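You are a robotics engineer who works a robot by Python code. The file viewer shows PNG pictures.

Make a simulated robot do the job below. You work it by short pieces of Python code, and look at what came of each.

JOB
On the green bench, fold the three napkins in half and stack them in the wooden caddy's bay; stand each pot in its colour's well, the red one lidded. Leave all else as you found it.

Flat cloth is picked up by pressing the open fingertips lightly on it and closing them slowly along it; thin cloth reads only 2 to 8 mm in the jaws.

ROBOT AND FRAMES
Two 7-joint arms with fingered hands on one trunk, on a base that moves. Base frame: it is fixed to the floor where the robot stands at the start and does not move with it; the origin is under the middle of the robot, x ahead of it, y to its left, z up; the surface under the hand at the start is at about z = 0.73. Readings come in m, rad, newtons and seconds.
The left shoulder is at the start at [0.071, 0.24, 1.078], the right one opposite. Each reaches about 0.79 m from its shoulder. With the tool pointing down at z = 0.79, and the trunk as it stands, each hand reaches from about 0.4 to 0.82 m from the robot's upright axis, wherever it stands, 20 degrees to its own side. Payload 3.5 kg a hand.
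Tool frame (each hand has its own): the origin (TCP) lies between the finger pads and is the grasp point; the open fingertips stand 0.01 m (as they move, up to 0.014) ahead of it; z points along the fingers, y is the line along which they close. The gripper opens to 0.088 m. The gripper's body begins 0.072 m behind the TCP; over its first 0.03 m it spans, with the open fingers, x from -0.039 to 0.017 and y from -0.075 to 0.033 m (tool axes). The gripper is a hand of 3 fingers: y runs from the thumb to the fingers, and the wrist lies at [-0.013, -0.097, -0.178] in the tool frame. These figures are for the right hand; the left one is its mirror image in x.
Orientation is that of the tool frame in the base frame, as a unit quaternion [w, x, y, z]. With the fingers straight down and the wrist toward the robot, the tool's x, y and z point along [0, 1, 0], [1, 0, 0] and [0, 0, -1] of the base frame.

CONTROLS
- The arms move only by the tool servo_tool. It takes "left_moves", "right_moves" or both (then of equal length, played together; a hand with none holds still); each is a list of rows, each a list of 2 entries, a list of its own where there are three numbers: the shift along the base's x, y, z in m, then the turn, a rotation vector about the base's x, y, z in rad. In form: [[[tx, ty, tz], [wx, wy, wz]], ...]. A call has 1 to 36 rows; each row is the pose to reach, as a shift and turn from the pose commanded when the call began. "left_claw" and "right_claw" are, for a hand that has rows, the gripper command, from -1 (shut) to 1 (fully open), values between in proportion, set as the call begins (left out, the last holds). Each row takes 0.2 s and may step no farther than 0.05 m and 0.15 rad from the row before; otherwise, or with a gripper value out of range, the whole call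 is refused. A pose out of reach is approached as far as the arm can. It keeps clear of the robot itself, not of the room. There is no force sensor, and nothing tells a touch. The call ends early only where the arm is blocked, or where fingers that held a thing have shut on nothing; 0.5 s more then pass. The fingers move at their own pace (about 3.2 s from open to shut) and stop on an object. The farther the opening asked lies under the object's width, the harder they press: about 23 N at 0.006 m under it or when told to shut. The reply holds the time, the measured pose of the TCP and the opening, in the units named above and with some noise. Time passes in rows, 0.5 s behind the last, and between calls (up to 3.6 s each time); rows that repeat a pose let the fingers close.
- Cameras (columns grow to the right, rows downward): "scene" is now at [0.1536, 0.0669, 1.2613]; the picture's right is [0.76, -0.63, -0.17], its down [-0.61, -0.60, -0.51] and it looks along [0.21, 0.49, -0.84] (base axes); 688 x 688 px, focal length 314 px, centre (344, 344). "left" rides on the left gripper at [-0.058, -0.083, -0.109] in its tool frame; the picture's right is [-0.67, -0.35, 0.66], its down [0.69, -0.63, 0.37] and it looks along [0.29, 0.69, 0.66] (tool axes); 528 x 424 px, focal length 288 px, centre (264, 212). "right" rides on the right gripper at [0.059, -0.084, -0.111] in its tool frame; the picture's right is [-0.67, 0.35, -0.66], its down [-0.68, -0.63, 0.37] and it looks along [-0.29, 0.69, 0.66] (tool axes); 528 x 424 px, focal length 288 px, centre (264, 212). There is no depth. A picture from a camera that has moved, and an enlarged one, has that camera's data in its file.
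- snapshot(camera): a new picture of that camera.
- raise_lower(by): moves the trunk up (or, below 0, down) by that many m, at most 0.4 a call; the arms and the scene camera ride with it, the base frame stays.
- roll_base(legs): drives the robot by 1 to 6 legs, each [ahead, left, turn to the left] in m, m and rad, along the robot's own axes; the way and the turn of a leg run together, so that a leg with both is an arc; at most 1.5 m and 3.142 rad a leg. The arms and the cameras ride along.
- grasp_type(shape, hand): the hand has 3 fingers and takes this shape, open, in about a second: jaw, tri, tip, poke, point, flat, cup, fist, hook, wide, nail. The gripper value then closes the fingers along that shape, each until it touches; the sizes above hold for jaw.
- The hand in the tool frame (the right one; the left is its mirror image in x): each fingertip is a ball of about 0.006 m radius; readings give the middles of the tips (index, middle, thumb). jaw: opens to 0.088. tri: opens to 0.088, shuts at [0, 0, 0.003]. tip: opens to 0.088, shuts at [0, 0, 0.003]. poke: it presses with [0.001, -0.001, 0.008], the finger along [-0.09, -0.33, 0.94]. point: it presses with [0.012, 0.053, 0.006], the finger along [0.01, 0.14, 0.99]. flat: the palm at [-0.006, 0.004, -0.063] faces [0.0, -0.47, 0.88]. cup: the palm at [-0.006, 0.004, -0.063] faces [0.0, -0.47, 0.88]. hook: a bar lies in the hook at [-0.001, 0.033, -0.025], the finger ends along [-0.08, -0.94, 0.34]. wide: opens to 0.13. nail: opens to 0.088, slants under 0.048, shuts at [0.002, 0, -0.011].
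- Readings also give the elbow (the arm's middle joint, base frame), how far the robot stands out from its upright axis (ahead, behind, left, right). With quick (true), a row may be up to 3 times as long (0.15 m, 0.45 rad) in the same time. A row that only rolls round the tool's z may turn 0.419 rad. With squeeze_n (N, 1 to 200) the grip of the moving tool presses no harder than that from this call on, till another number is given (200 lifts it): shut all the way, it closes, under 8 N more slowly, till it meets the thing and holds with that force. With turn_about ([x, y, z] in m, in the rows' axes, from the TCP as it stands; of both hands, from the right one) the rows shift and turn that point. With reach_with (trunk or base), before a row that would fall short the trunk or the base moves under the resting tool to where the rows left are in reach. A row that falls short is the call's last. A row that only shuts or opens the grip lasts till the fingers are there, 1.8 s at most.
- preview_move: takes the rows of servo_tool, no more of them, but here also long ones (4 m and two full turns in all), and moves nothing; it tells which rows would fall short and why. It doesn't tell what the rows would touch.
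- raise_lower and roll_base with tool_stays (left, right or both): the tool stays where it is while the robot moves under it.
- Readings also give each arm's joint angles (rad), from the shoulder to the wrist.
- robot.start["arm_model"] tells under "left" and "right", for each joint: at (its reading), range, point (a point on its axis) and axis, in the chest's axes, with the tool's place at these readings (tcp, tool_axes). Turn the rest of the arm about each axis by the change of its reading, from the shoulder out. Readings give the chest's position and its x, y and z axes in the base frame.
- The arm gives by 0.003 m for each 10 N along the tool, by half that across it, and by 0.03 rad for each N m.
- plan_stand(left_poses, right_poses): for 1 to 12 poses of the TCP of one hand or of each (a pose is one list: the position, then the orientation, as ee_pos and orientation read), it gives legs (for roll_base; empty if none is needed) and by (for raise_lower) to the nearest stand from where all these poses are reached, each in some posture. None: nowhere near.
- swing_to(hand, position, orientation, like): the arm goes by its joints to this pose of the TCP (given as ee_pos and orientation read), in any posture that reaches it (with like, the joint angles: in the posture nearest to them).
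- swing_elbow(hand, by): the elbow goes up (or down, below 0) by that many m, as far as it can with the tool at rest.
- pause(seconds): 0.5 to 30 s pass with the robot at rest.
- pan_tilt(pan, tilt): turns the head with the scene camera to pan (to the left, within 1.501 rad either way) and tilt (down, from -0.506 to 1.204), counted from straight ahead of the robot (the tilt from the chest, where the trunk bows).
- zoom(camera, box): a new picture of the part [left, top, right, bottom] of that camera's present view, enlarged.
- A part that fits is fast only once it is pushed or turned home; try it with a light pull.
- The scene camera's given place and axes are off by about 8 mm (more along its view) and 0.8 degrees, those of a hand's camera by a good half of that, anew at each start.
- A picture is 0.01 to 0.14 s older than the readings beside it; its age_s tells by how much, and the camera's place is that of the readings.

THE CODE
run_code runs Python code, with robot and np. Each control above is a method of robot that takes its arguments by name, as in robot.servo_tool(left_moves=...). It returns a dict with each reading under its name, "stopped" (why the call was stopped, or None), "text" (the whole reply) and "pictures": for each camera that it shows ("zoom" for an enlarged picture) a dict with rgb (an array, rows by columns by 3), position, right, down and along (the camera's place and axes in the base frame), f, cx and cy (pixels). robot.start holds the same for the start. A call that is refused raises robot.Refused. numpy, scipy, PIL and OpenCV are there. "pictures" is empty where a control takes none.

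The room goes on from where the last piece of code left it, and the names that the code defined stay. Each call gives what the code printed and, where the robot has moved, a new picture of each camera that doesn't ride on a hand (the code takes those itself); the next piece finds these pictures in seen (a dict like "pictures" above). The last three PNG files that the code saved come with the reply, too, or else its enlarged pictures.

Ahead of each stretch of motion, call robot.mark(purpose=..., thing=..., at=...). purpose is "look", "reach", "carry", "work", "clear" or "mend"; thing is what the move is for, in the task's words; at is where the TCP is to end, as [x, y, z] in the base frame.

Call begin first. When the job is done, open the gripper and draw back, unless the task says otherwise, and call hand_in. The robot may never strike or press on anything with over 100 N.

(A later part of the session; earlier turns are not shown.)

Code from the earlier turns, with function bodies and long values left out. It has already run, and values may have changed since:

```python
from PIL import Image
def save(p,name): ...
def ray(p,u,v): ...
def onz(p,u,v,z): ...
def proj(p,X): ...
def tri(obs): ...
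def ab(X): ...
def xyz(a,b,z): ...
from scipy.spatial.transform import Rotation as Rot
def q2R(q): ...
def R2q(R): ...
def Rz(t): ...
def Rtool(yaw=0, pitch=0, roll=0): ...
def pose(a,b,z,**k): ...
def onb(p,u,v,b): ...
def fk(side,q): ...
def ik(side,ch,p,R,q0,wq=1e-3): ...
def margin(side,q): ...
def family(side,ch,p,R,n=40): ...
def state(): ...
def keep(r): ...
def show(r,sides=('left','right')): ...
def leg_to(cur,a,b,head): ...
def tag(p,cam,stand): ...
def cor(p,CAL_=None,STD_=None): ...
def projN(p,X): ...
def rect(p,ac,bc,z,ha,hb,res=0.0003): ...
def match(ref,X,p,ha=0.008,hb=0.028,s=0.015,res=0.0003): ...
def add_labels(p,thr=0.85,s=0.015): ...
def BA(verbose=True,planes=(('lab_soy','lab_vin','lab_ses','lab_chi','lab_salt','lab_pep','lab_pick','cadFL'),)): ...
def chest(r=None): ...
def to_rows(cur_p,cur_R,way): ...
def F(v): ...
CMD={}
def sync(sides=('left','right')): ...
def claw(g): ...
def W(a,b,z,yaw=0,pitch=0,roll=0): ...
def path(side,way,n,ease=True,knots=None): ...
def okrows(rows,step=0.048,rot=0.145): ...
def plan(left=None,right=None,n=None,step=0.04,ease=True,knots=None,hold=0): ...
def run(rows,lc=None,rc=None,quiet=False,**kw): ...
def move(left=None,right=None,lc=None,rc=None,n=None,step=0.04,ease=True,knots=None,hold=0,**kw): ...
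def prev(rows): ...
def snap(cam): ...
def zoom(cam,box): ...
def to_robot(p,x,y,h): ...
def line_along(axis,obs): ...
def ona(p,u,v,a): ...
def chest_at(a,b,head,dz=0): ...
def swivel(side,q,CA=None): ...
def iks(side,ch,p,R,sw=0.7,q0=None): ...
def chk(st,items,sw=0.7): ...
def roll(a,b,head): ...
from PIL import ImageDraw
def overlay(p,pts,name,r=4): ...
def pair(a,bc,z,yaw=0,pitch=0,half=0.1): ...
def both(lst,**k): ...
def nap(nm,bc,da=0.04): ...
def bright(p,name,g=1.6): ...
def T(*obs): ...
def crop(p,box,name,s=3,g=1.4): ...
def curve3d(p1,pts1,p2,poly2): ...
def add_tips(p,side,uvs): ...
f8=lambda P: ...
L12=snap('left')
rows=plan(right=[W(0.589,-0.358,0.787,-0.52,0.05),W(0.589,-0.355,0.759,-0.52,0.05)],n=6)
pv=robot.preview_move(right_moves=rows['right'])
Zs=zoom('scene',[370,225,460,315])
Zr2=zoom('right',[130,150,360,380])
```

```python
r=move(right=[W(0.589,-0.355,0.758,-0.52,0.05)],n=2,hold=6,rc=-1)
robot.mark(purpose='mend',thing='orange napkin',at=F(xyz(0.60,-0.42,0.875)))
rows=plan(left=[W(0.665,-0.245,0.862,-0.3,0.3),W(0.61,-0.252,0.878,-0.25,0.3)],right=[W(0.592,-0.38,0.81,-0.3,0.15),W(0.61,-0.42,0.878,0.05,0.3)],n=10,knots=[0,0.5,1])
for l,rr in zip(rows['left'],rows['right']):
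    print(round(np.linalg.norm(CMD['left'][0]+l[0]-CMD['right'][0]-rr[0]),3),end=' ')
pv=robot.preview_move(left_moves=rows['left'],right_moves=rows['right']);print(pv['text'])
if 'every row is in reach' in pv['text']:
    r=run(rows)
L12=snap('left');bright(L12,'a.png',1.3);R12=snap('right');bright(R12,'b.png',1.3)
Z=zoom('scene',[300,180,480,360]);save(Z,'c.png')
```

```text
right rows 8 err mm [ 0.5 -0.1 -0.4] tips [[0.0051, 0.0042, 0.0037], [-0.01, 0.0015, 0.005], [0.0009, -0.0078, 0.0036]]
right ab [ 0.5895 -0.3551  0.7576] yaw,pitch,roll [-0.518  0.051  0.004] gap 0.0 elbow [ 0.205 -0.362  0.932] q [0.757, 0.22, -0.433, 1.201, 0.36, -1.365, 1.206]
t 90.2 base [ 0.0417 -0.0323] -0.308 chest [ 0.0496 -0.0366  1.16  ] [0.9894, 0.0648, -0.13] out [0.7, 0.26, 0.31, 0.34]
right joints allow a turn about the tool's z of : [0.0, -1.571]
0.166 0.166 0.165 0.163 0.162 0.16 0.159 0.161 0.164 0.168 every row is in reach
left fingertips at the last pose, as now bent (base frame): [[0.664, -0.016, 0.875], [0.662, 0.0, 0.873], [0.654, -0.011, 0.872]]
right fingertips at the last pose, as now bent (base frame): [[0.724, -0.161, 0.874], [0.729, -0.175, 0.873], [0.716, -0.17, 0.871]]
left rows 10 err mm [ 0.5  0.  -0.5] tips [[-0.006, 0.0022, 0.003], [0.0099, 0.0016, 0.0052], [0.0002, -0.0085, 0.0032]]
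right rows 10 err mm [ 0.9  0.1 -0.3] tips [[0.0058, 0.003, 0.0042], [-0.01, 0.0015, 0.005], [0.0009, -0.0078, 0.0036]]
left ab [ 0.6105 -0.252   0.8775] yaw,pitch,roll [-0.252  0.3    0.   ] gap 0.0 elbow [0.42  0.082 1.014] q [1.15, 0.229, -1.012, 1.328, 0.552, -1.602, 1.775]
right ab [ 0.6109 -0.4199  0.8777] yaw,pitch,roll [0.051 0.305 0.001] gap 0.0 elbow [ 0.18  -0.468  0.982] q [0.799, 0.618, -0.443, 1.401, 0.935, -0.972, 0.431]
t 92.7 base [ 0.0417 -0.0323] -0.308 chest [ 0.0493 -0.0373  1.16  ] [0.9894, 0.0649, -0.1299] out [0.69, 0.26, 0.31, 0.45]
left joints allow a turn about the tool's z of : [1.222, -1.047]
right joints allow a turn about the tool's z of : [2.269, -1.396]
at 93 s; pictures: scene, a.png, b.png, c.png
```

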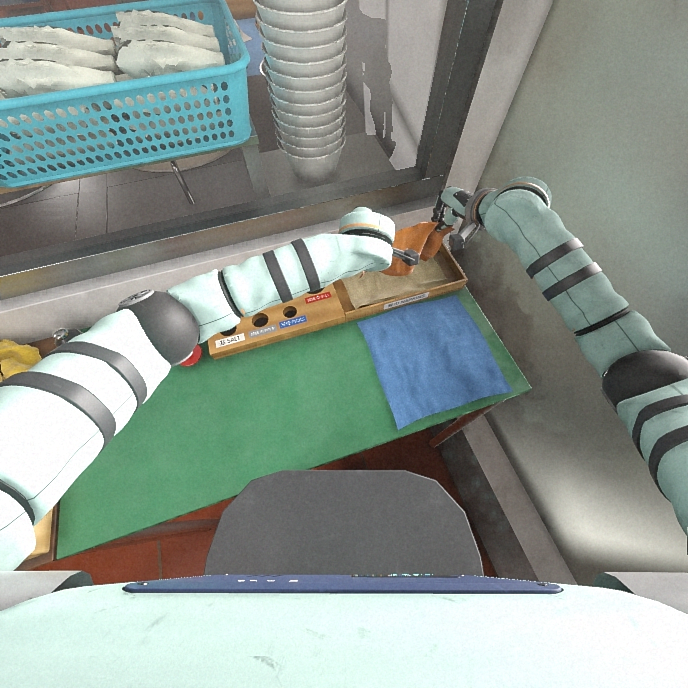

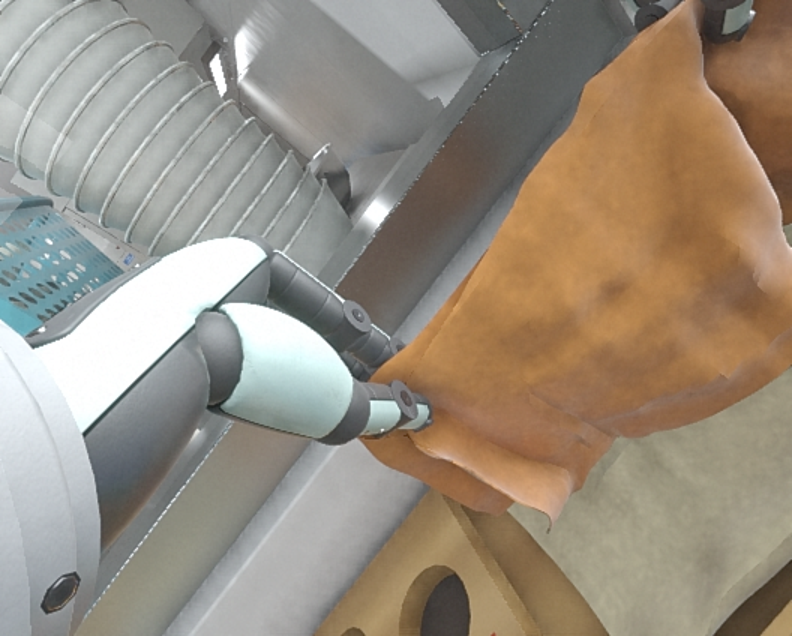

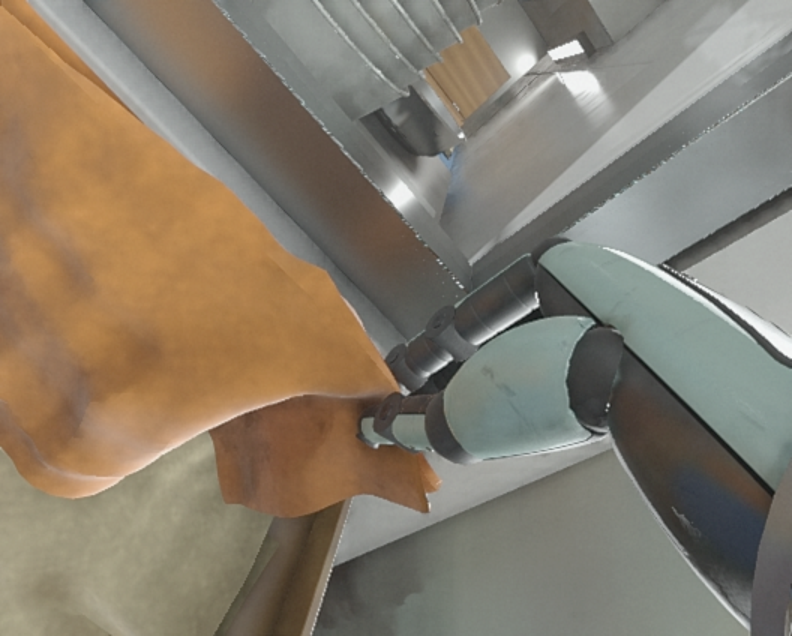

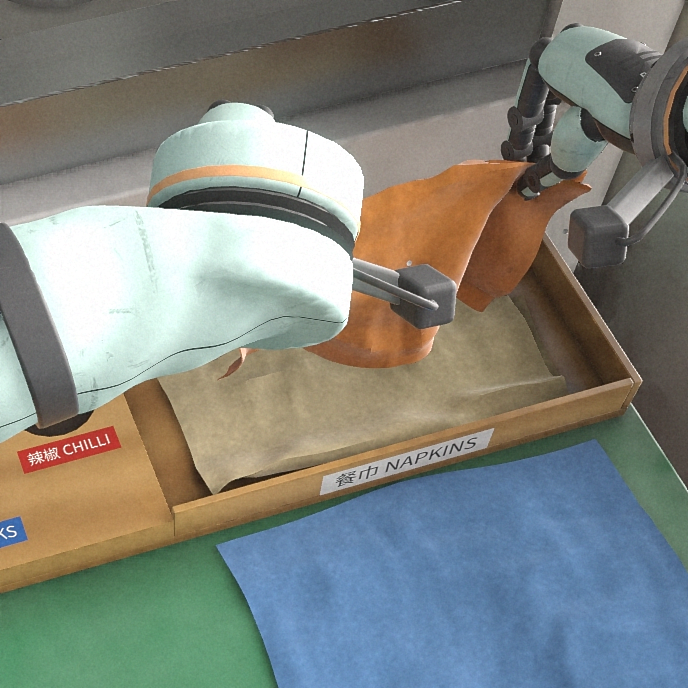

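```python
def both2(lst,**k):
    L=[W(a,bc+h,z,yl,p) for a,bc,z,p,h,yl,yr in lst];R=[W(a,bc-h,z,yr,p) for a,bc,z,p,h,yl,yr in lst]
    mid=[(CMD['left'][0]+CMD['right'][0])/2]+[(l[0]+r[0])/2 for l,r in zip(L,R)]
    d=np.linalg.norm(np.diff(mid,axis=0),axis=1)+1e-4
    return plan(left=L,right=R,knots=np.r_[0,np.cumsum(d)]/d.sum(),**k)
def go(rows,**k):
    pv=robot.preview_move(**{s+'_moves':r for s,r in rows.items()})
    if 'every row is in reach' not in pv['text']:
        print('NOT RUN',pv['text']);return None
    return run(rows,**k)
robot.mark(purpose='mend',thing='orange napkin',at=F(xyz(0.385,0.016,0.752)))
rows=both2([(0.615,-0.15,0.878,0.3,0.085,-0.15,0.12),(0.60,-0.075,0.852,0.3,0.086,-0.1,0.15),(0.52,-0.07,0.812,0.22,0.086,-0.1,0.15),(0.44,-0.07,0.775,0.1,0.087,-0.08,0.15),(0.385,-0.07,0.754,0.03,0.087,-0.05,0.15)],n=22)
r=go(rows)
L12=snap('left');bright(L12,'a.png',1.2);R12=snap('right');bright(R12,'b.png',1.2)
Z5b=zoom('scene',[210,300,400,490])
im=rect(cor(Z5b),0.39,-0.06,0.733,0.15,0.15,0.0004);save({'rgb':im},'top.png')
```

```text
left rows 22 err mm [ 0.5  1.6 -0.3] tips [[-0.0064, 0.0017, 0.0039], [0.0099, 0.0016, 0.0052], [0.0002, -0.0085, 0.0032]]
right rows 22 err mm [0.4 2.3 0.3] tips [[0.0058, 0.003, 0.0042], [-0.01, 0.0015, 0.005], [0.0009, -0.0078, 0.0036]]
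left ab [0.3855 0.0186 0.7537] yaw,pitch,roll [-0.053  0.032  0.001] gap 0.0 elbow [0.275 0.324 0.914] q [0.279, 0.702, -1.038, 2.299, 0.468, -2.042, 2.138]
right ab [ 0.3854 -0.1547  0.7543] yaw,pitch,roll [0.15  0.036 0.002] gap 0.0 elbow [ 0.063 -0.356  0.867] q [0.291, 0.29, -0.824, 2.014, 0.429, -1.543, 0.995]
t 98.1 base [ 0.0417 -0.0323] -0.308 chest [ 0.0478 -0.035   1.1595] [0.9896, 0.0647, -0.1285] out [0.41, 0.26, 0.48, 0.37]
left joints allow a turn about the tool's z of : [4.712, -1.047]
right joints allow a turn about the tool's z of : [0.698, -5.236]
at 99 s; pictures: scene, a.png, b.png, top.png
```

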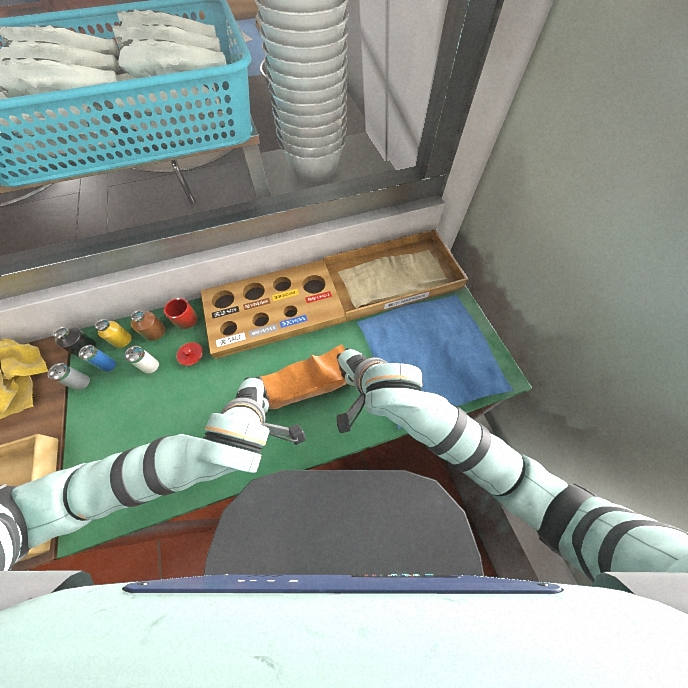

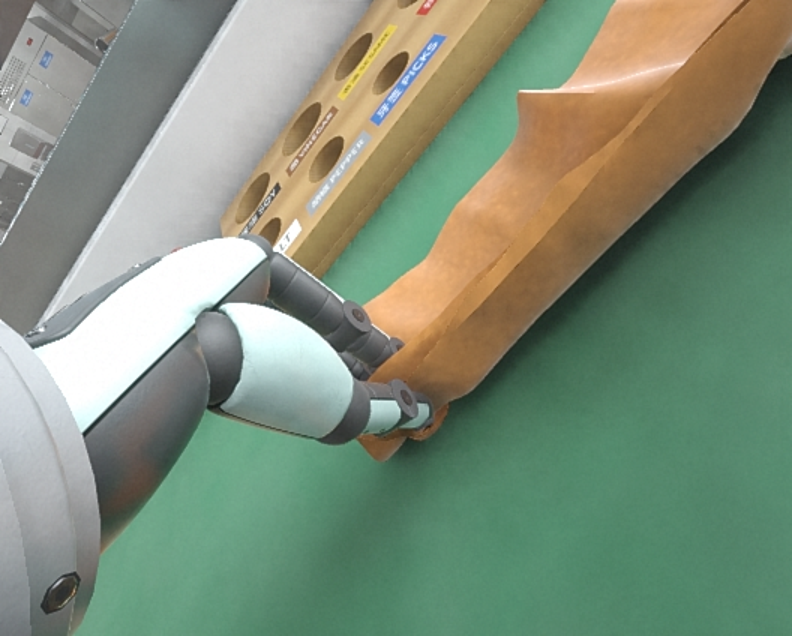

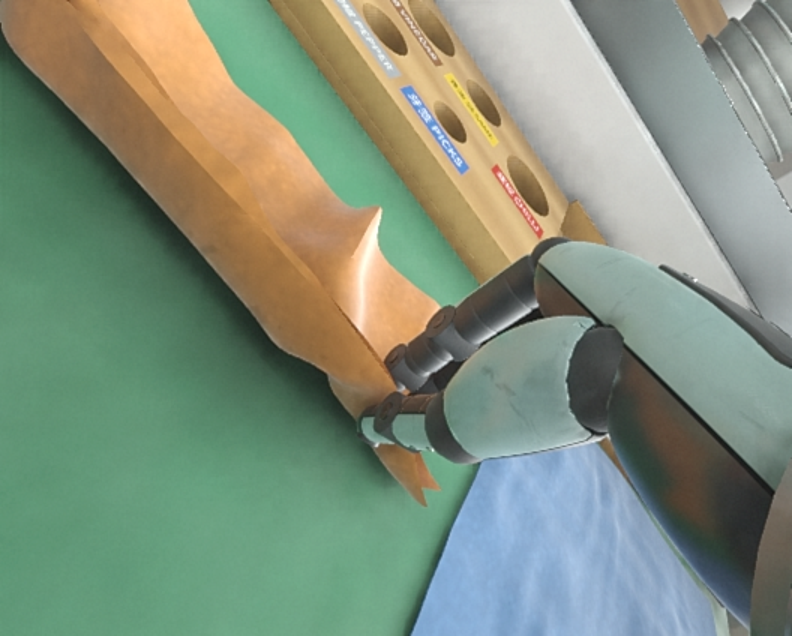

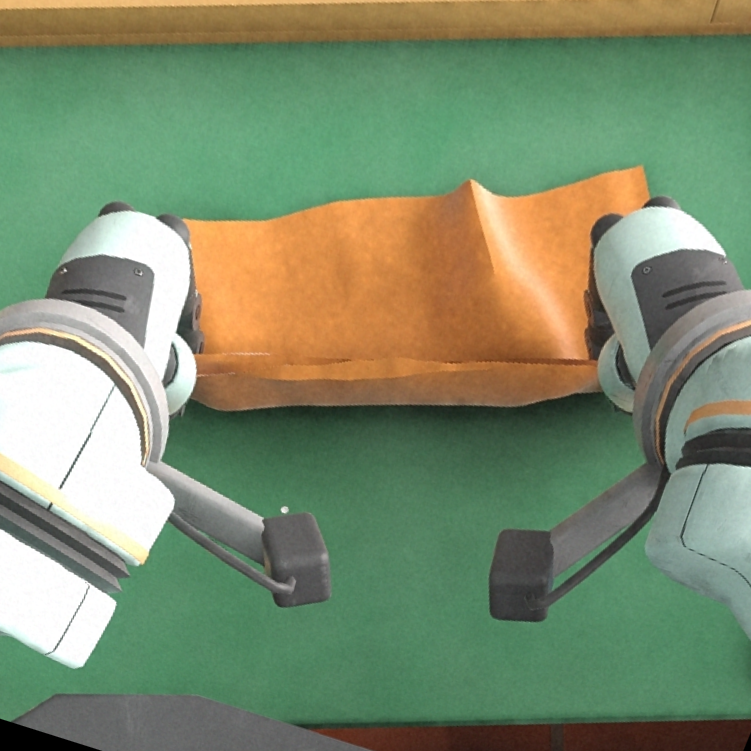

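```python
robot.mark(purpose='mend',thing='orange napkin',at=F(xyz(0.385,0.05,0.80)))
rows=both2([(0.385,-0.07,0.775,0.03,0.09,-0.05,0.12),(0.375,-0.07,0.805,0.03,0.135,0,0.0)],n=5)
rows={s:[[[0.,0.,0.],[0.,0.,0.]]]*3+rw for s,rw in rows.items()}
r=go(rows,lc=claw(0.04),rc=claw(0.04))
L12=snap('left');bright(L12,'a.png',1.2);R12=snap('right');bright(R12,'b.png',1.2)
Z5b=zoom('scene',[235,320,375,460])
def top(p,a=0.40,b=-0.06,z=0.733,ha=0.13,hb=0.17,res=0.0004,name='top.png'):
    im=Image.fromarray(rect(cor(p),a,b,z,ha,hb,res));d=ImageDraw.Draw(im)
    for aa in np.arange(np.ceil((a-ha)/0.02)*0.02,a+ha,0.02):
        y=(a+ha-aa)/res;d.line([0,y,10,y],fill='white');d.text((12,y-5),f'{aa:.2f}',fill='white')
    for bb in np.arange(np.ceil((b-hb)/0.02)*0.02,b+hb,0.02):
        x=(b+hb-bb)/res;d.line([x,0,x,10],fill='white');d.text((x-12,12),f'{bb:.2f}',fill='white')
    im.save(name)
top(Z5b)
```

```text
left rows 8 err mm [ 0.7 -0.5 -0.5] tips [[-0.0055, 0.0255, 0.0034], [0.0089, 0.0258, 0.0028], [0.0007, -0.0268, 0.0032]]
right rows 8 err mm [-0.2  0.1 -1.2] tips [[0.0046, 0.0256, 0.0036], [-0.0092, 0.0253, 0.0029], [-0.0001, -0.0271, 0.0028]]
left ab [0.3757 0.0645 0.8045] yaw,pitch,roll [-0.001  0.03  -0.001] gap 0.04 elbow [0.092 0.274 0.875] q [-0.248, 0.278, -0.496, 2.51, 0.202, -1.89, 1.325]
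right ab [ 0.3748 -0.2049  0.8038] yaw,pitch,roll [0.005 0.028 0.002] gap 0.0394 elbow [ 0.049 -0.358  0.866] q [0.239, 0.297, -0.667, 2.204, 0.546, -1.805, 1.077]
t 102.6 base [ 0.0417 -0.0323] -0.308 chest [ 0.047  -0.0354  1.1594] [0.9896, 0.0648, -0.1281] out [0.43, 0.26, 0.37, 0.38]
left joints allow a turn about the tool's z of : [0.0, -0.524]
right joints allow a turn about the tool's z of : [0.698, -5.411]
at 103 s; pictures: scene, a.png, b.png, top.png
```

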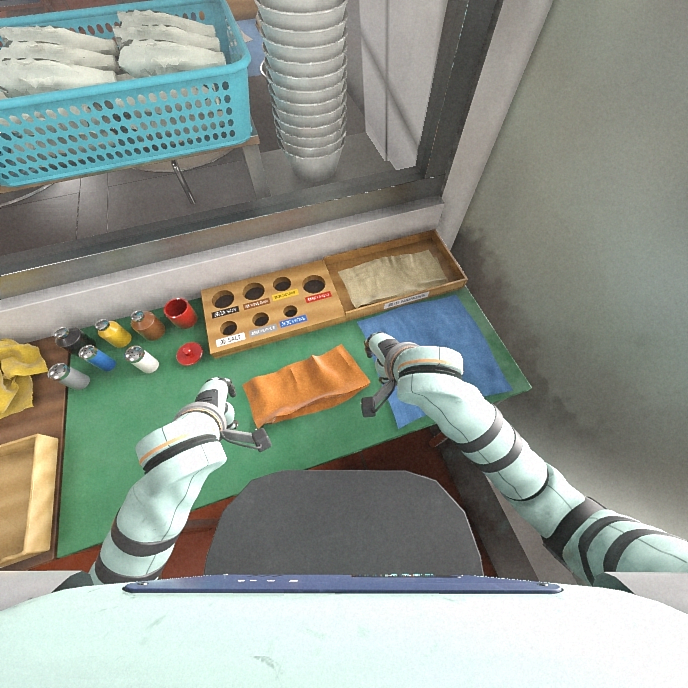

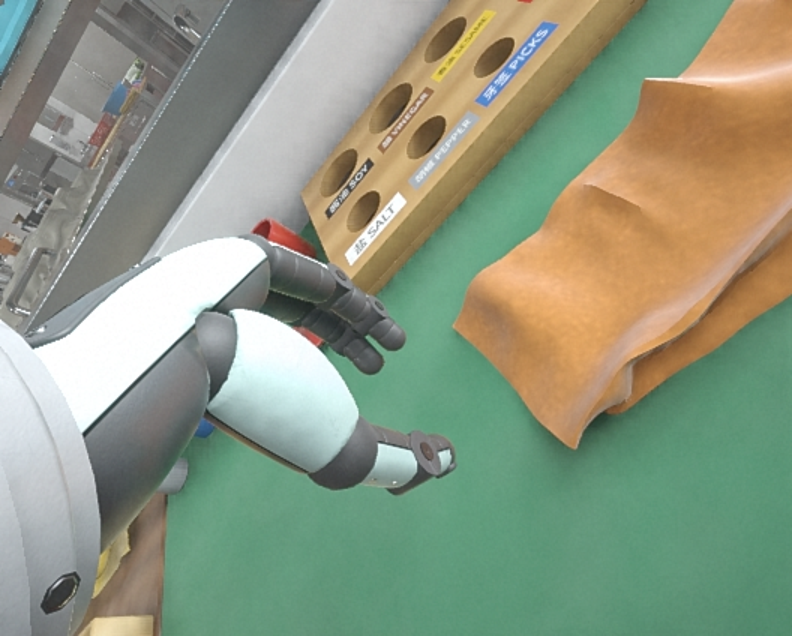

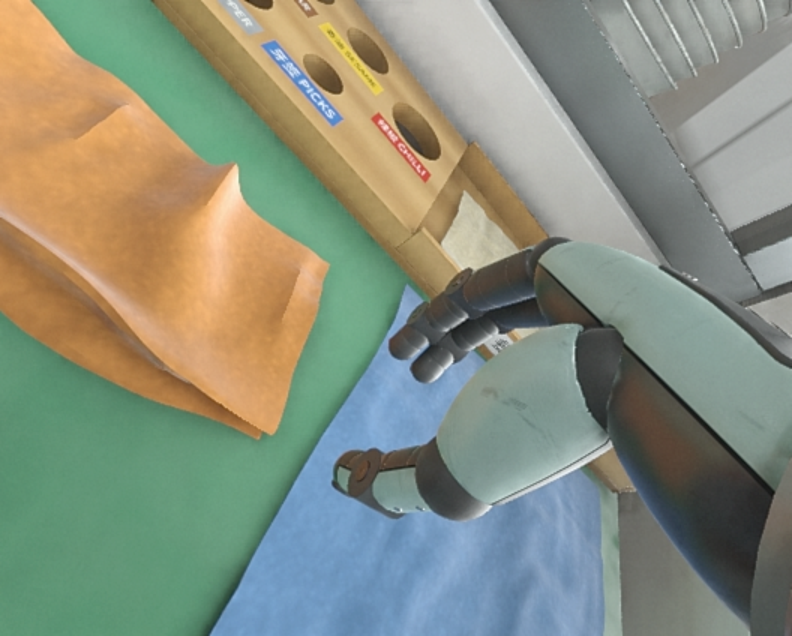

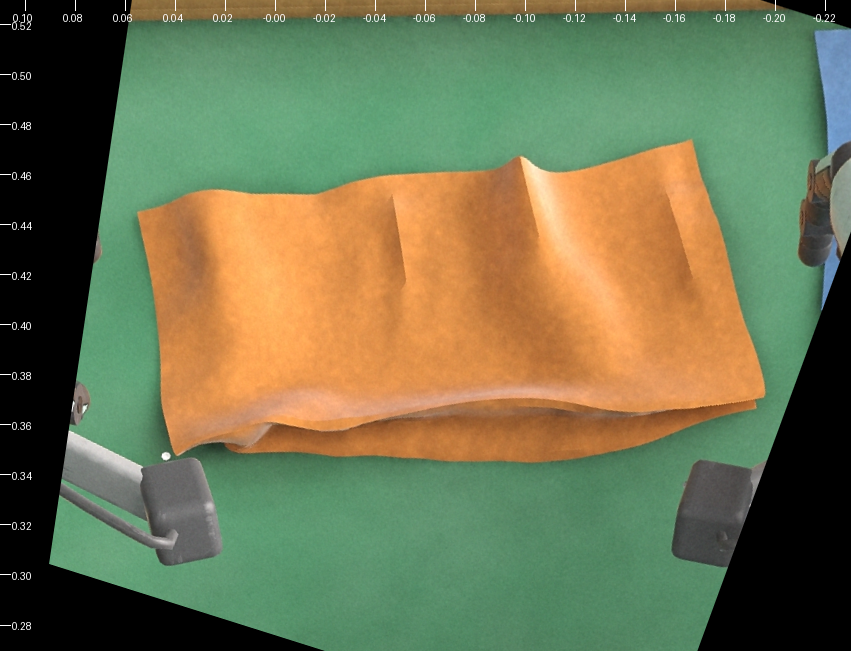

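```python
ab_=0.399;bb=-0.3425;hb=0.106
robot.mark(purpose='reach',thing='blue napkin',at=F(xyz(ab_,bb+hb,0.74)))
rows=both2([(0.397,bb+0.05,0.795,0.0,0.11,0,0),(ab_,bb,0.758,0.0,hb,0,0)],n=11)
r=go(rows,lc=claw(0.057),rc=claw(0.057))
print(swivel('right',r['right_joint angles']))
L12=snap('left');bright(L12,'a.png',1.2);R12=snap('right');bright(R12,'b.png',1.2)
Z5b=zoom('scene',[235,320,375,460]);top(Z5b)
```

```text
left rows 11 err mm [ 0.4 -0.8 -1. ] tips [[-0.0044, 0.0332, 0.0031], [0.0085, 0.0349, 0.0029], [0.0001, -0.0349, 0.0025]]
right rows 11 err mm [ 0.7 -0.3 -1. ] tips [[0.005, 0.034, 0.0034], [-0.0092, 0.0354, 0.0027], [-0.0002, -0.0347, 0.0032]]
left ab [ 0.3994 -0.2373  0.757 ] yaw,pitch,roll [-0.003  0.003 -0.001] gap 0.0572 elbow [0.288 0.063 0.905] q [0.672, -0.091, -1.012, 1.466, 0.497, -2.145, 2.189]
right ab [ 0.3997 -0.4488  0.757 ] yaw,pitch,roll [-0.003  0.005  0.003] gap 0.0572 elbow [ 0.014 -0.478  0.93 ] q [0.225, 0.735, -0.272, 1.831, 0.97, -1.203, 0.487]
t 106.0 base [ 0.0417 -0.0323] -0.308 chest [ 0.0478 -0.0374  1.1595] [0.9895, 0.0649, -0.1292] out [0.53, 0.26, 0.31, 0.51]
left joints allow a turn about the tool's z of : [1.745, -0.175]
right joints allow a turn about the tool's z of : [1.222, -4.363]
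0.9128971118442017
at 106 s; pictures: scene, a.png, b.png, top.png
```

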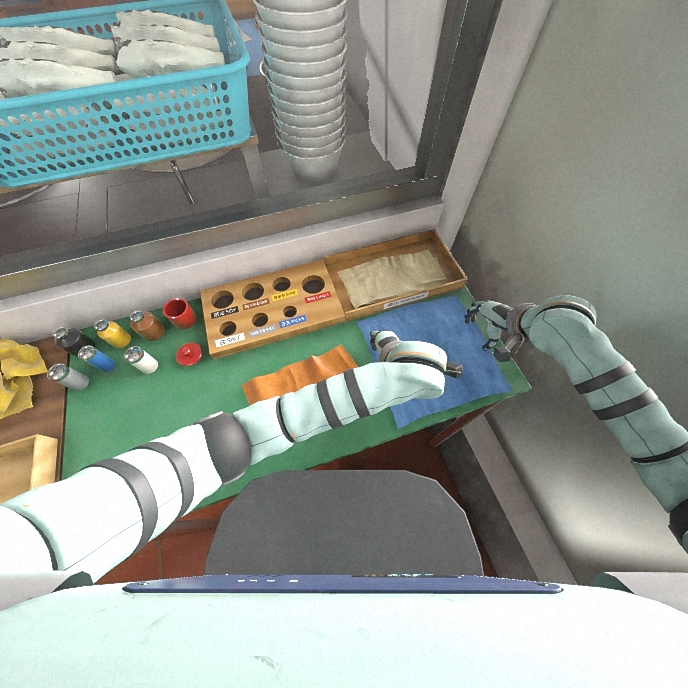

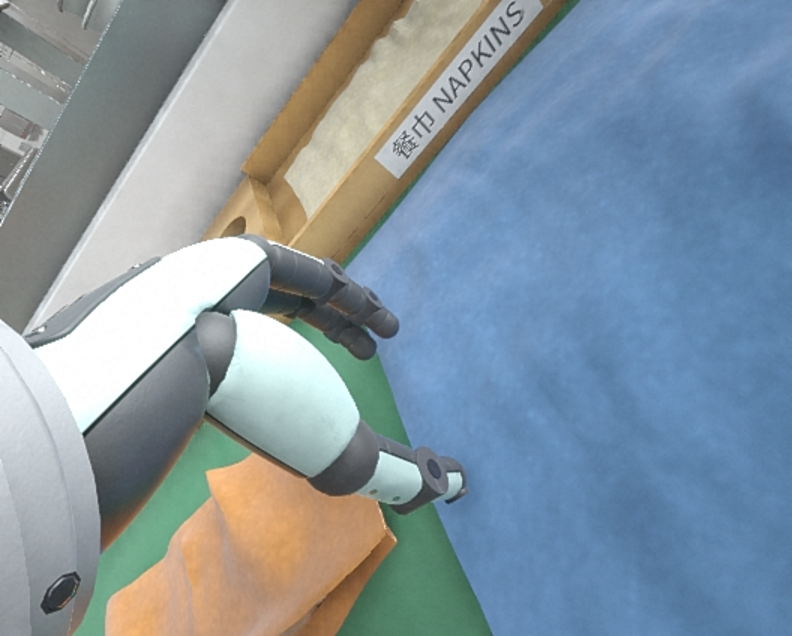

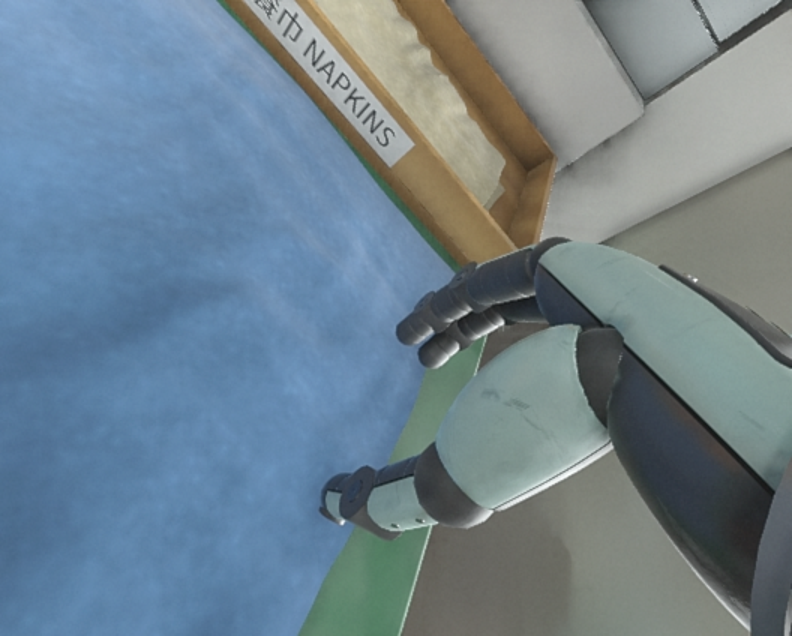

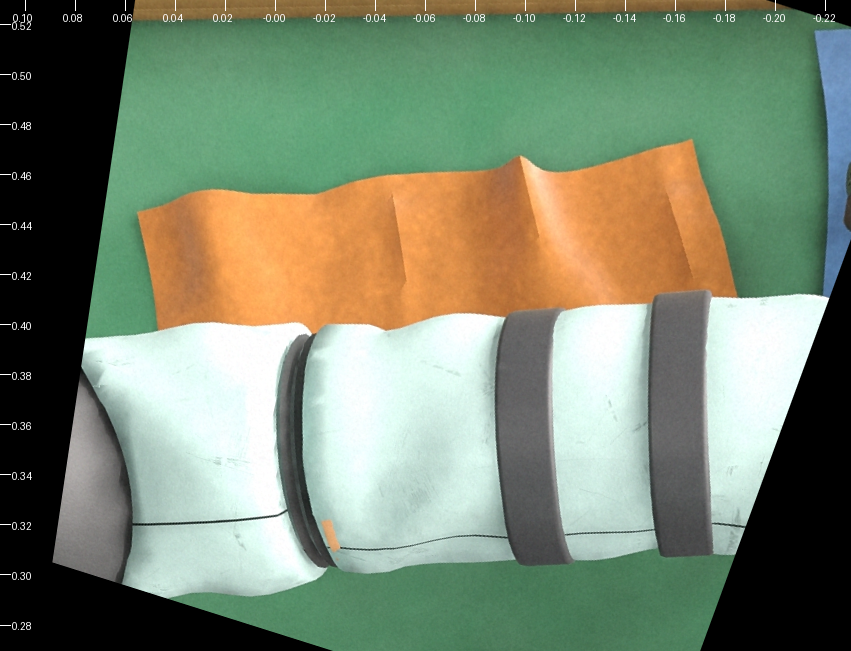

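```python
print([ab(onz(cor(L12),u/1.5,v/1.5,0.732)) for u,v in [(381,362),(405,425),(440,520)]])
print([ab(onz(cor(R12),u/1.5,v/1.5,0.732)) for u,v in [(423,378),(392,450),(348,540)]])
bl,br=-0.239,-0.450
r=move(left=[W(ab_,bl,0.738)],right=[W(ab_,br,0.738)],n=4)
robot.mark(purpose='work',thing='blue napkin',at=F(xyz(ab_,bl,0.74)))
r=move(left=[W(ab_,bl,0.7385)],right=[W(ab_,br,0.7385)],n=2,hold=9,lc=-1,rc=-1)
L12=snap('left');bright(L12,'a.png',1.2);R12=snap('right');bright(R12,'b.png',1.2)
Z5c=zoom('scene',[350,270,530,450]);top(Z5c,0.39,-0.34,0.731,0.15,0.15)
```

```text
[array([ 0.4402, -0.2204,  0.732 ]), array([ 0.4036, -0.2184,  0.732 ]), array([ 0.3626, -0.2156,  0.732 ])]
[array([ 0.4418, -0.472 ,  0.732 ]), array([ 0.4015, -0.4719,  0.732 ]), array([ 0.3634, -0.47  ,  0.732 ])]
left rows 4 err mm [ 0.2 -0.3  1.9] tips [[-0.0044, 0.0332, 0.0031], [0.0097, 0.0349, 0.0029], [-0.0005, -0.036, 0.0028]]
right rows 4 err mm [ 0.5 -0.2  2.1] tips [[0.005, 0.034, 0.0034], [-0.0092, 0.0354, 0.0027], [-0.0002, -0.0347, 0.0032]]
left ab [ 0.3992 -0.2393  0.7399] yaw,pitch,roll [-0.003  0.004 -0.002] gap 0.0572 elbow [0.312 0.062 0.918] q [0.766, -0.045, -1.127, 1.403, 0.604, -2.089, 2.3]
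right ab [ 0.3995 -0.4502  0.7401] yaw,pitch,roll [-0.003  0.006  0.002] gap 0.0572 elbow [ 0.013 -0.474  0.926] q [0.22, 0.714, -0.284, 1.778, 0.939, -1.143, 0.44]
t 107.3 base [ 0.0417 -0.0323] -0.308 chest [ 0.0464 -0.0362  1.1598] [0.9897, 0.0649, -0.1274] out [0.53, 0.26, 0.31, 0.5]
left joints allow a turn about the tool's z of : [1.745, -0.175]
right joints allow a turn about the tool's z of : [1.222, -4.363]
left rows 11 err mm [ 0.2 -1.1  2.5] tips [[-0.0056, 0.0018, 0.0024], [0.0094, 0.0255, 0.0028], [-0.0003, -0.0061, 0.0032]]
!! resync left
right rows 11 err mm [ 2.7 -0.6  4.8] tips [[0.0046, 0.0011, 0.003], [-0.0091, 0.0037, 0.0007], [0.0, -0.0064, 0.0008]]
!! resync right
STOPPED stopped in row 3 (left hand): the held thing left the tool; the commanded pose is now the measured one
left ab [ 0.3992 -0.2401  0.741 ] yaw,pitch,roll [-0.003  0.003 -0.001] gap 0.0066 elbow [0.321 0.061 0.924] q [0.803, -0.031, -1.162, 1.408, 0.663, -2.105, 2.347]
right ab [ 0.4017 -0.4506  0.7433] yaw,pitch,roll [-0.001  0.013  0.006] gap 0.002 elbow [ 0.014 -0.474  0.926] q [0.223, 0.717, -0.283, 1.782, 0.948, -1.145, 0.443]
t 110.7 base [ 0.0417 -0.0323] -0.308 chest [ 0.0473 -0.0369  1.1597] [0.9896, 0.0648, -0.1285] out [0.52, 0.26, 0.31, 0.5]
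left joints allow a turn about the tool's z of : [1.745, -0.349]
right joints allow a turn about the tool's z of : [1.222, -4.363]
stopped in row 3 (left hand) : the held thing left the tool; the commanded pose is now the measured one
at 111 s; pictures: scene, a.png, b.png, top.png
```

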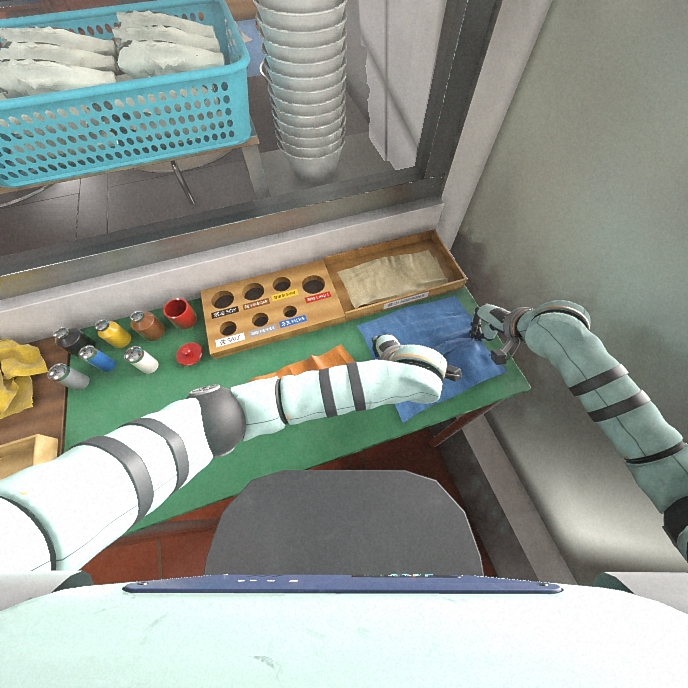

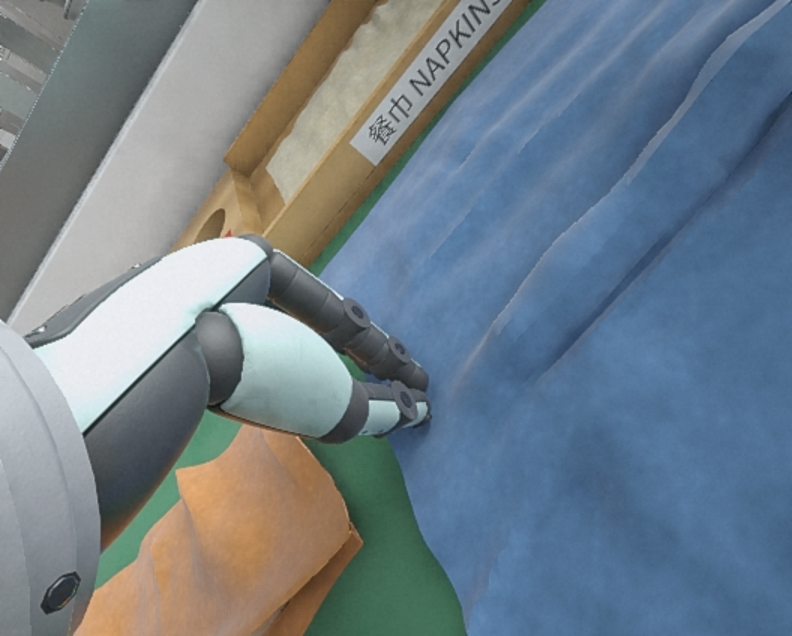

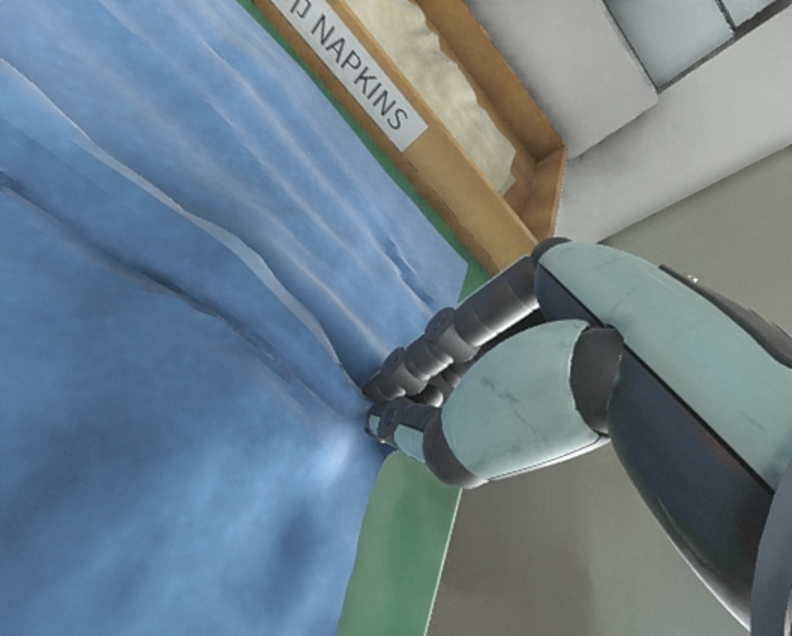

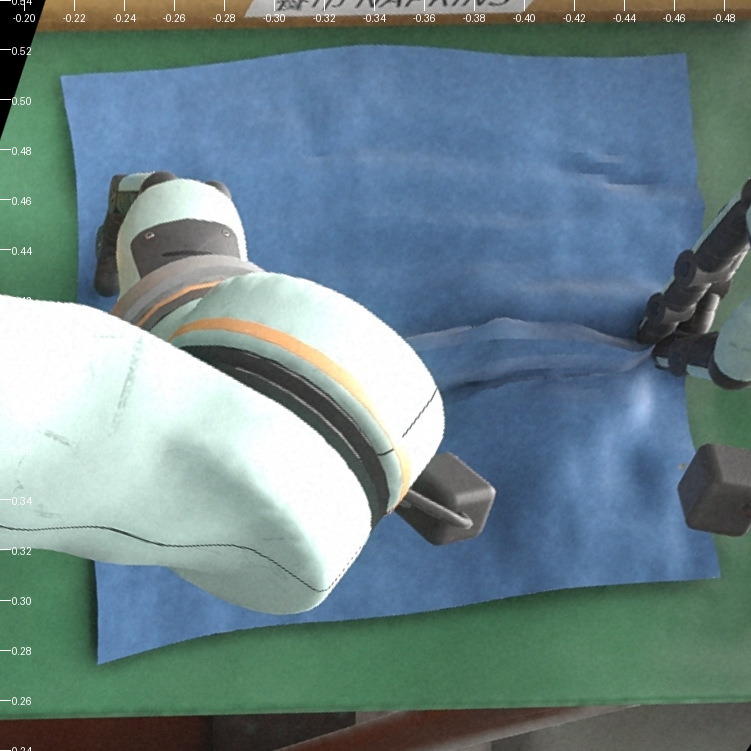

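```python
robot.mark(purpose='mend',thing='blue napkin',at=F(xyz(0.392,-0.246,0.74)))
r=move(left=[W(0.396,-0.243,0.752)],n=2,quiet=True)
r=move(left=[W(0.392,-0.246,0.752,0,-0.008)],n=2,hold=8,lc=claw(0.064),quiet=True)
r=move(left=[W(0.392,-0.246,0.7368,0,-0.008)],n=3)
r=move(left=[W(0.392,-0.246,0.7372,0,-0.008)],n=2,hold=11,lc=-1)
L12=snap('left');bright(L12,'a.png',1.2);R12=snap('right');bright(R12,'b.png',1.2)
Z5c=zoom('scene',[350,270,530,450]);top(Z5c,0.39,-0.34,0.731,0.15,0.15)
```

```text
left joints allow a turn about the tool's z of : [1.745, -0.349]
left joints allow a turn about the tool's z of : [1.745, -0.349]
left rows 3 err mm [0.5 0.7 2.6] tips [[-0.0053, 0.0371, 0.0034], [0.0099, 0.0371, 0.0015], [0.0003, -0.0387, 0.002]]
left ab [ 0.3925 -0.2453  0.7394] yaw,pitch,roll [-0.003  0.002  0.004] gap 0.0612 elbow [0.334 0.052 0.938] q [0.883, -0.028, -1.248, 1.379, 0.768, -2.105, 2.443]
t 115.1 base [ 0.0417 -0.0323] -0.306 chest [ 0.0462 -0.036   1.1599] [0.9898, 0.065, -0.1271] out [0.52, 0.26, 0.31, 0.5]
left joints allow a turn about the tool's z of : [1.745, -0.349]
left rows 13 err mm [ 0.7 -0.6  3.3] tips [[-0.0056, 0.0092, 0.0025], [0.0087, 0.0108, 0.0002], [-0.0011, 0.0011, -0.0017]]
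left ab [ 0.3927 -0.2466  0.7405] yaw,pitch,roll [-0.003  0.001 -0.002] gap 0.0077 elbow [0.334 0.052 0.938] q [0.883, -0.024, -1.244, 1.388, 0.768, -2.101, 2.442]
t 119.6 base [ 0.0417 -0.0323] -0.308 chest [ 0.0466 -0.037   1.1598] [0.9897, 0.065, -0.1278] out [0.52, 0.26, 0.31, 0.5]
left joints allow a turn about the tool's z of : [1.745, -0.349]
at 120 s; pictures: scene, a.png, b.png, top.png
```

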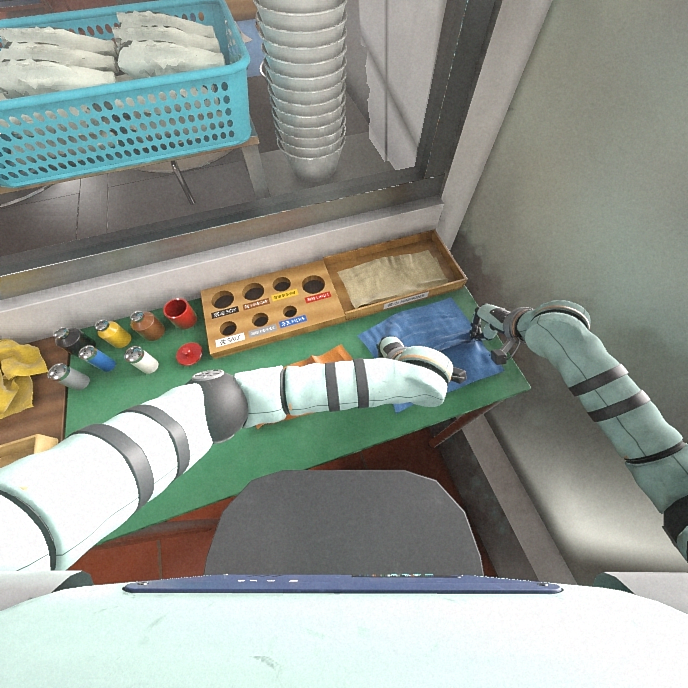

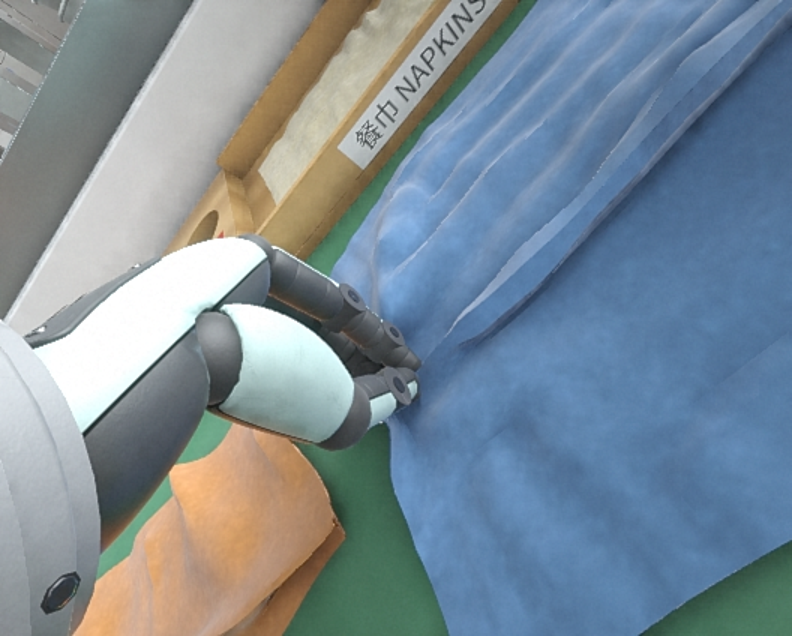

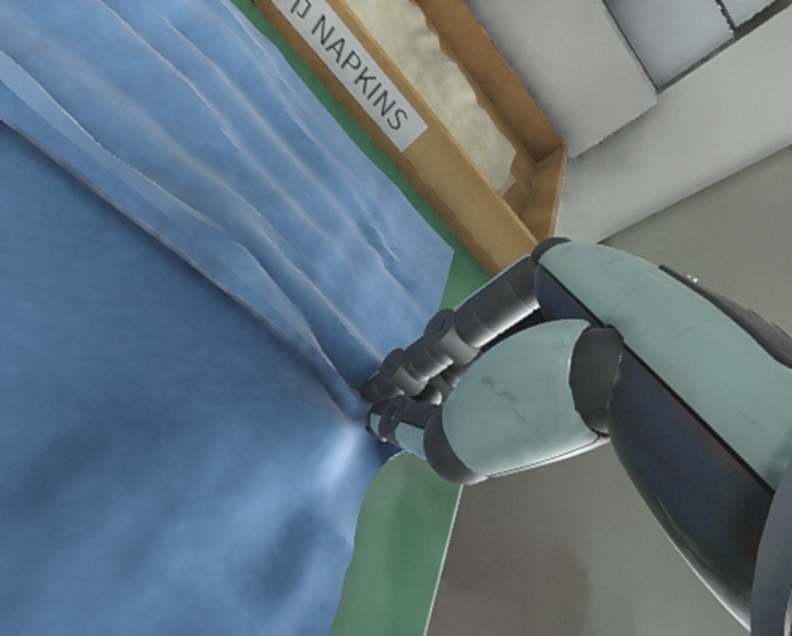

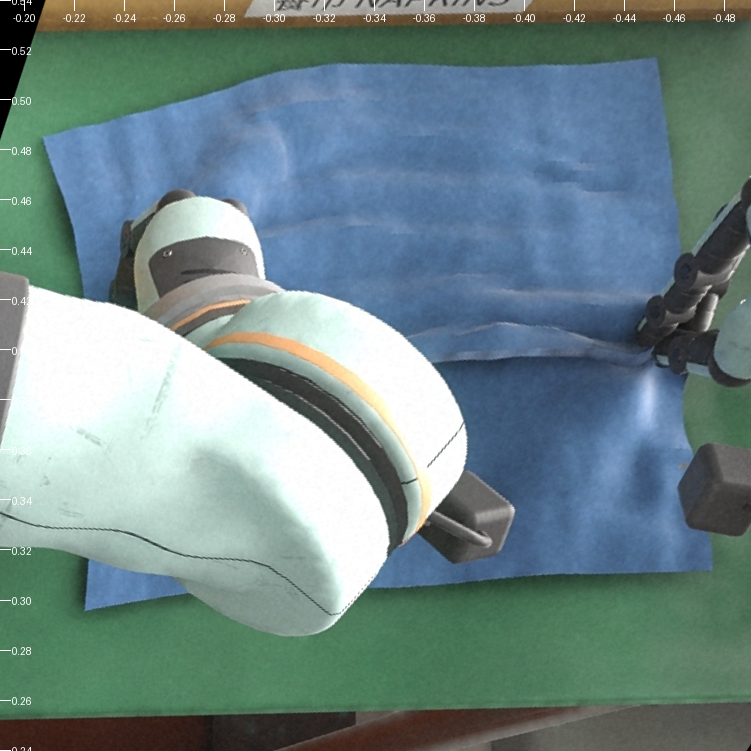

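```python
robot.mark(purpose='mend',thing='blue napkin',at=F(xyz(0.39,-0.447,0.75)))
rows={'right':path('right',[W(0.3995,-0.450,0.7388,0,0.004),W(0.388,-0.450,0.7385,0,0.01)],10,ease=False,knots=[0,0.12,1])}
rows['right']+=[[F(xyz(0.39,-0.448,0.752)-CMD['right'][0]),F(Rot.from_matrix(Rtool(0,-0.008)@CMD['right'][1].T).as_rotvec())]]*2
r=run(rows,rc=claw(0.06))
R12=snap('right');bright(R12,'b.png',1.2)
Z5c=zoom('scene',[350,270,530,450]);top(Z5c,0.39,-0.34,0.731,0.15,0.15)
```

```text
right rows 12 err mm [-0.8  0.2 -1.3] tips [[0.0052, 0.0363, 0.0029], [-0.0089, 0.0373, 0.0033], [0.0, -0.0368, 0.0033]]
right ab [ 0.3892 -0.4478  0.7507] yaw,pitch,roll [-0.001 -0.011  0.002] gap 0.0616 elbow [ 0.007 -0.479  0.93 ] q [0.202, 0.74, -0.278, 1.841, 0.963, -1.201, 0.49]
t 122.5 base [ 0.0417 -0.0323] -0.308 chest [ 0.0467 -0.0371  1.1598] [0.9897, 0.0649, -0.1279] out [0.52, 0.26, 0.31, 0.51]
right joints allow a turn about the tool's z of : [1.222, -4.363]
at 122 s; pictures: scene, b.png, top.png
```

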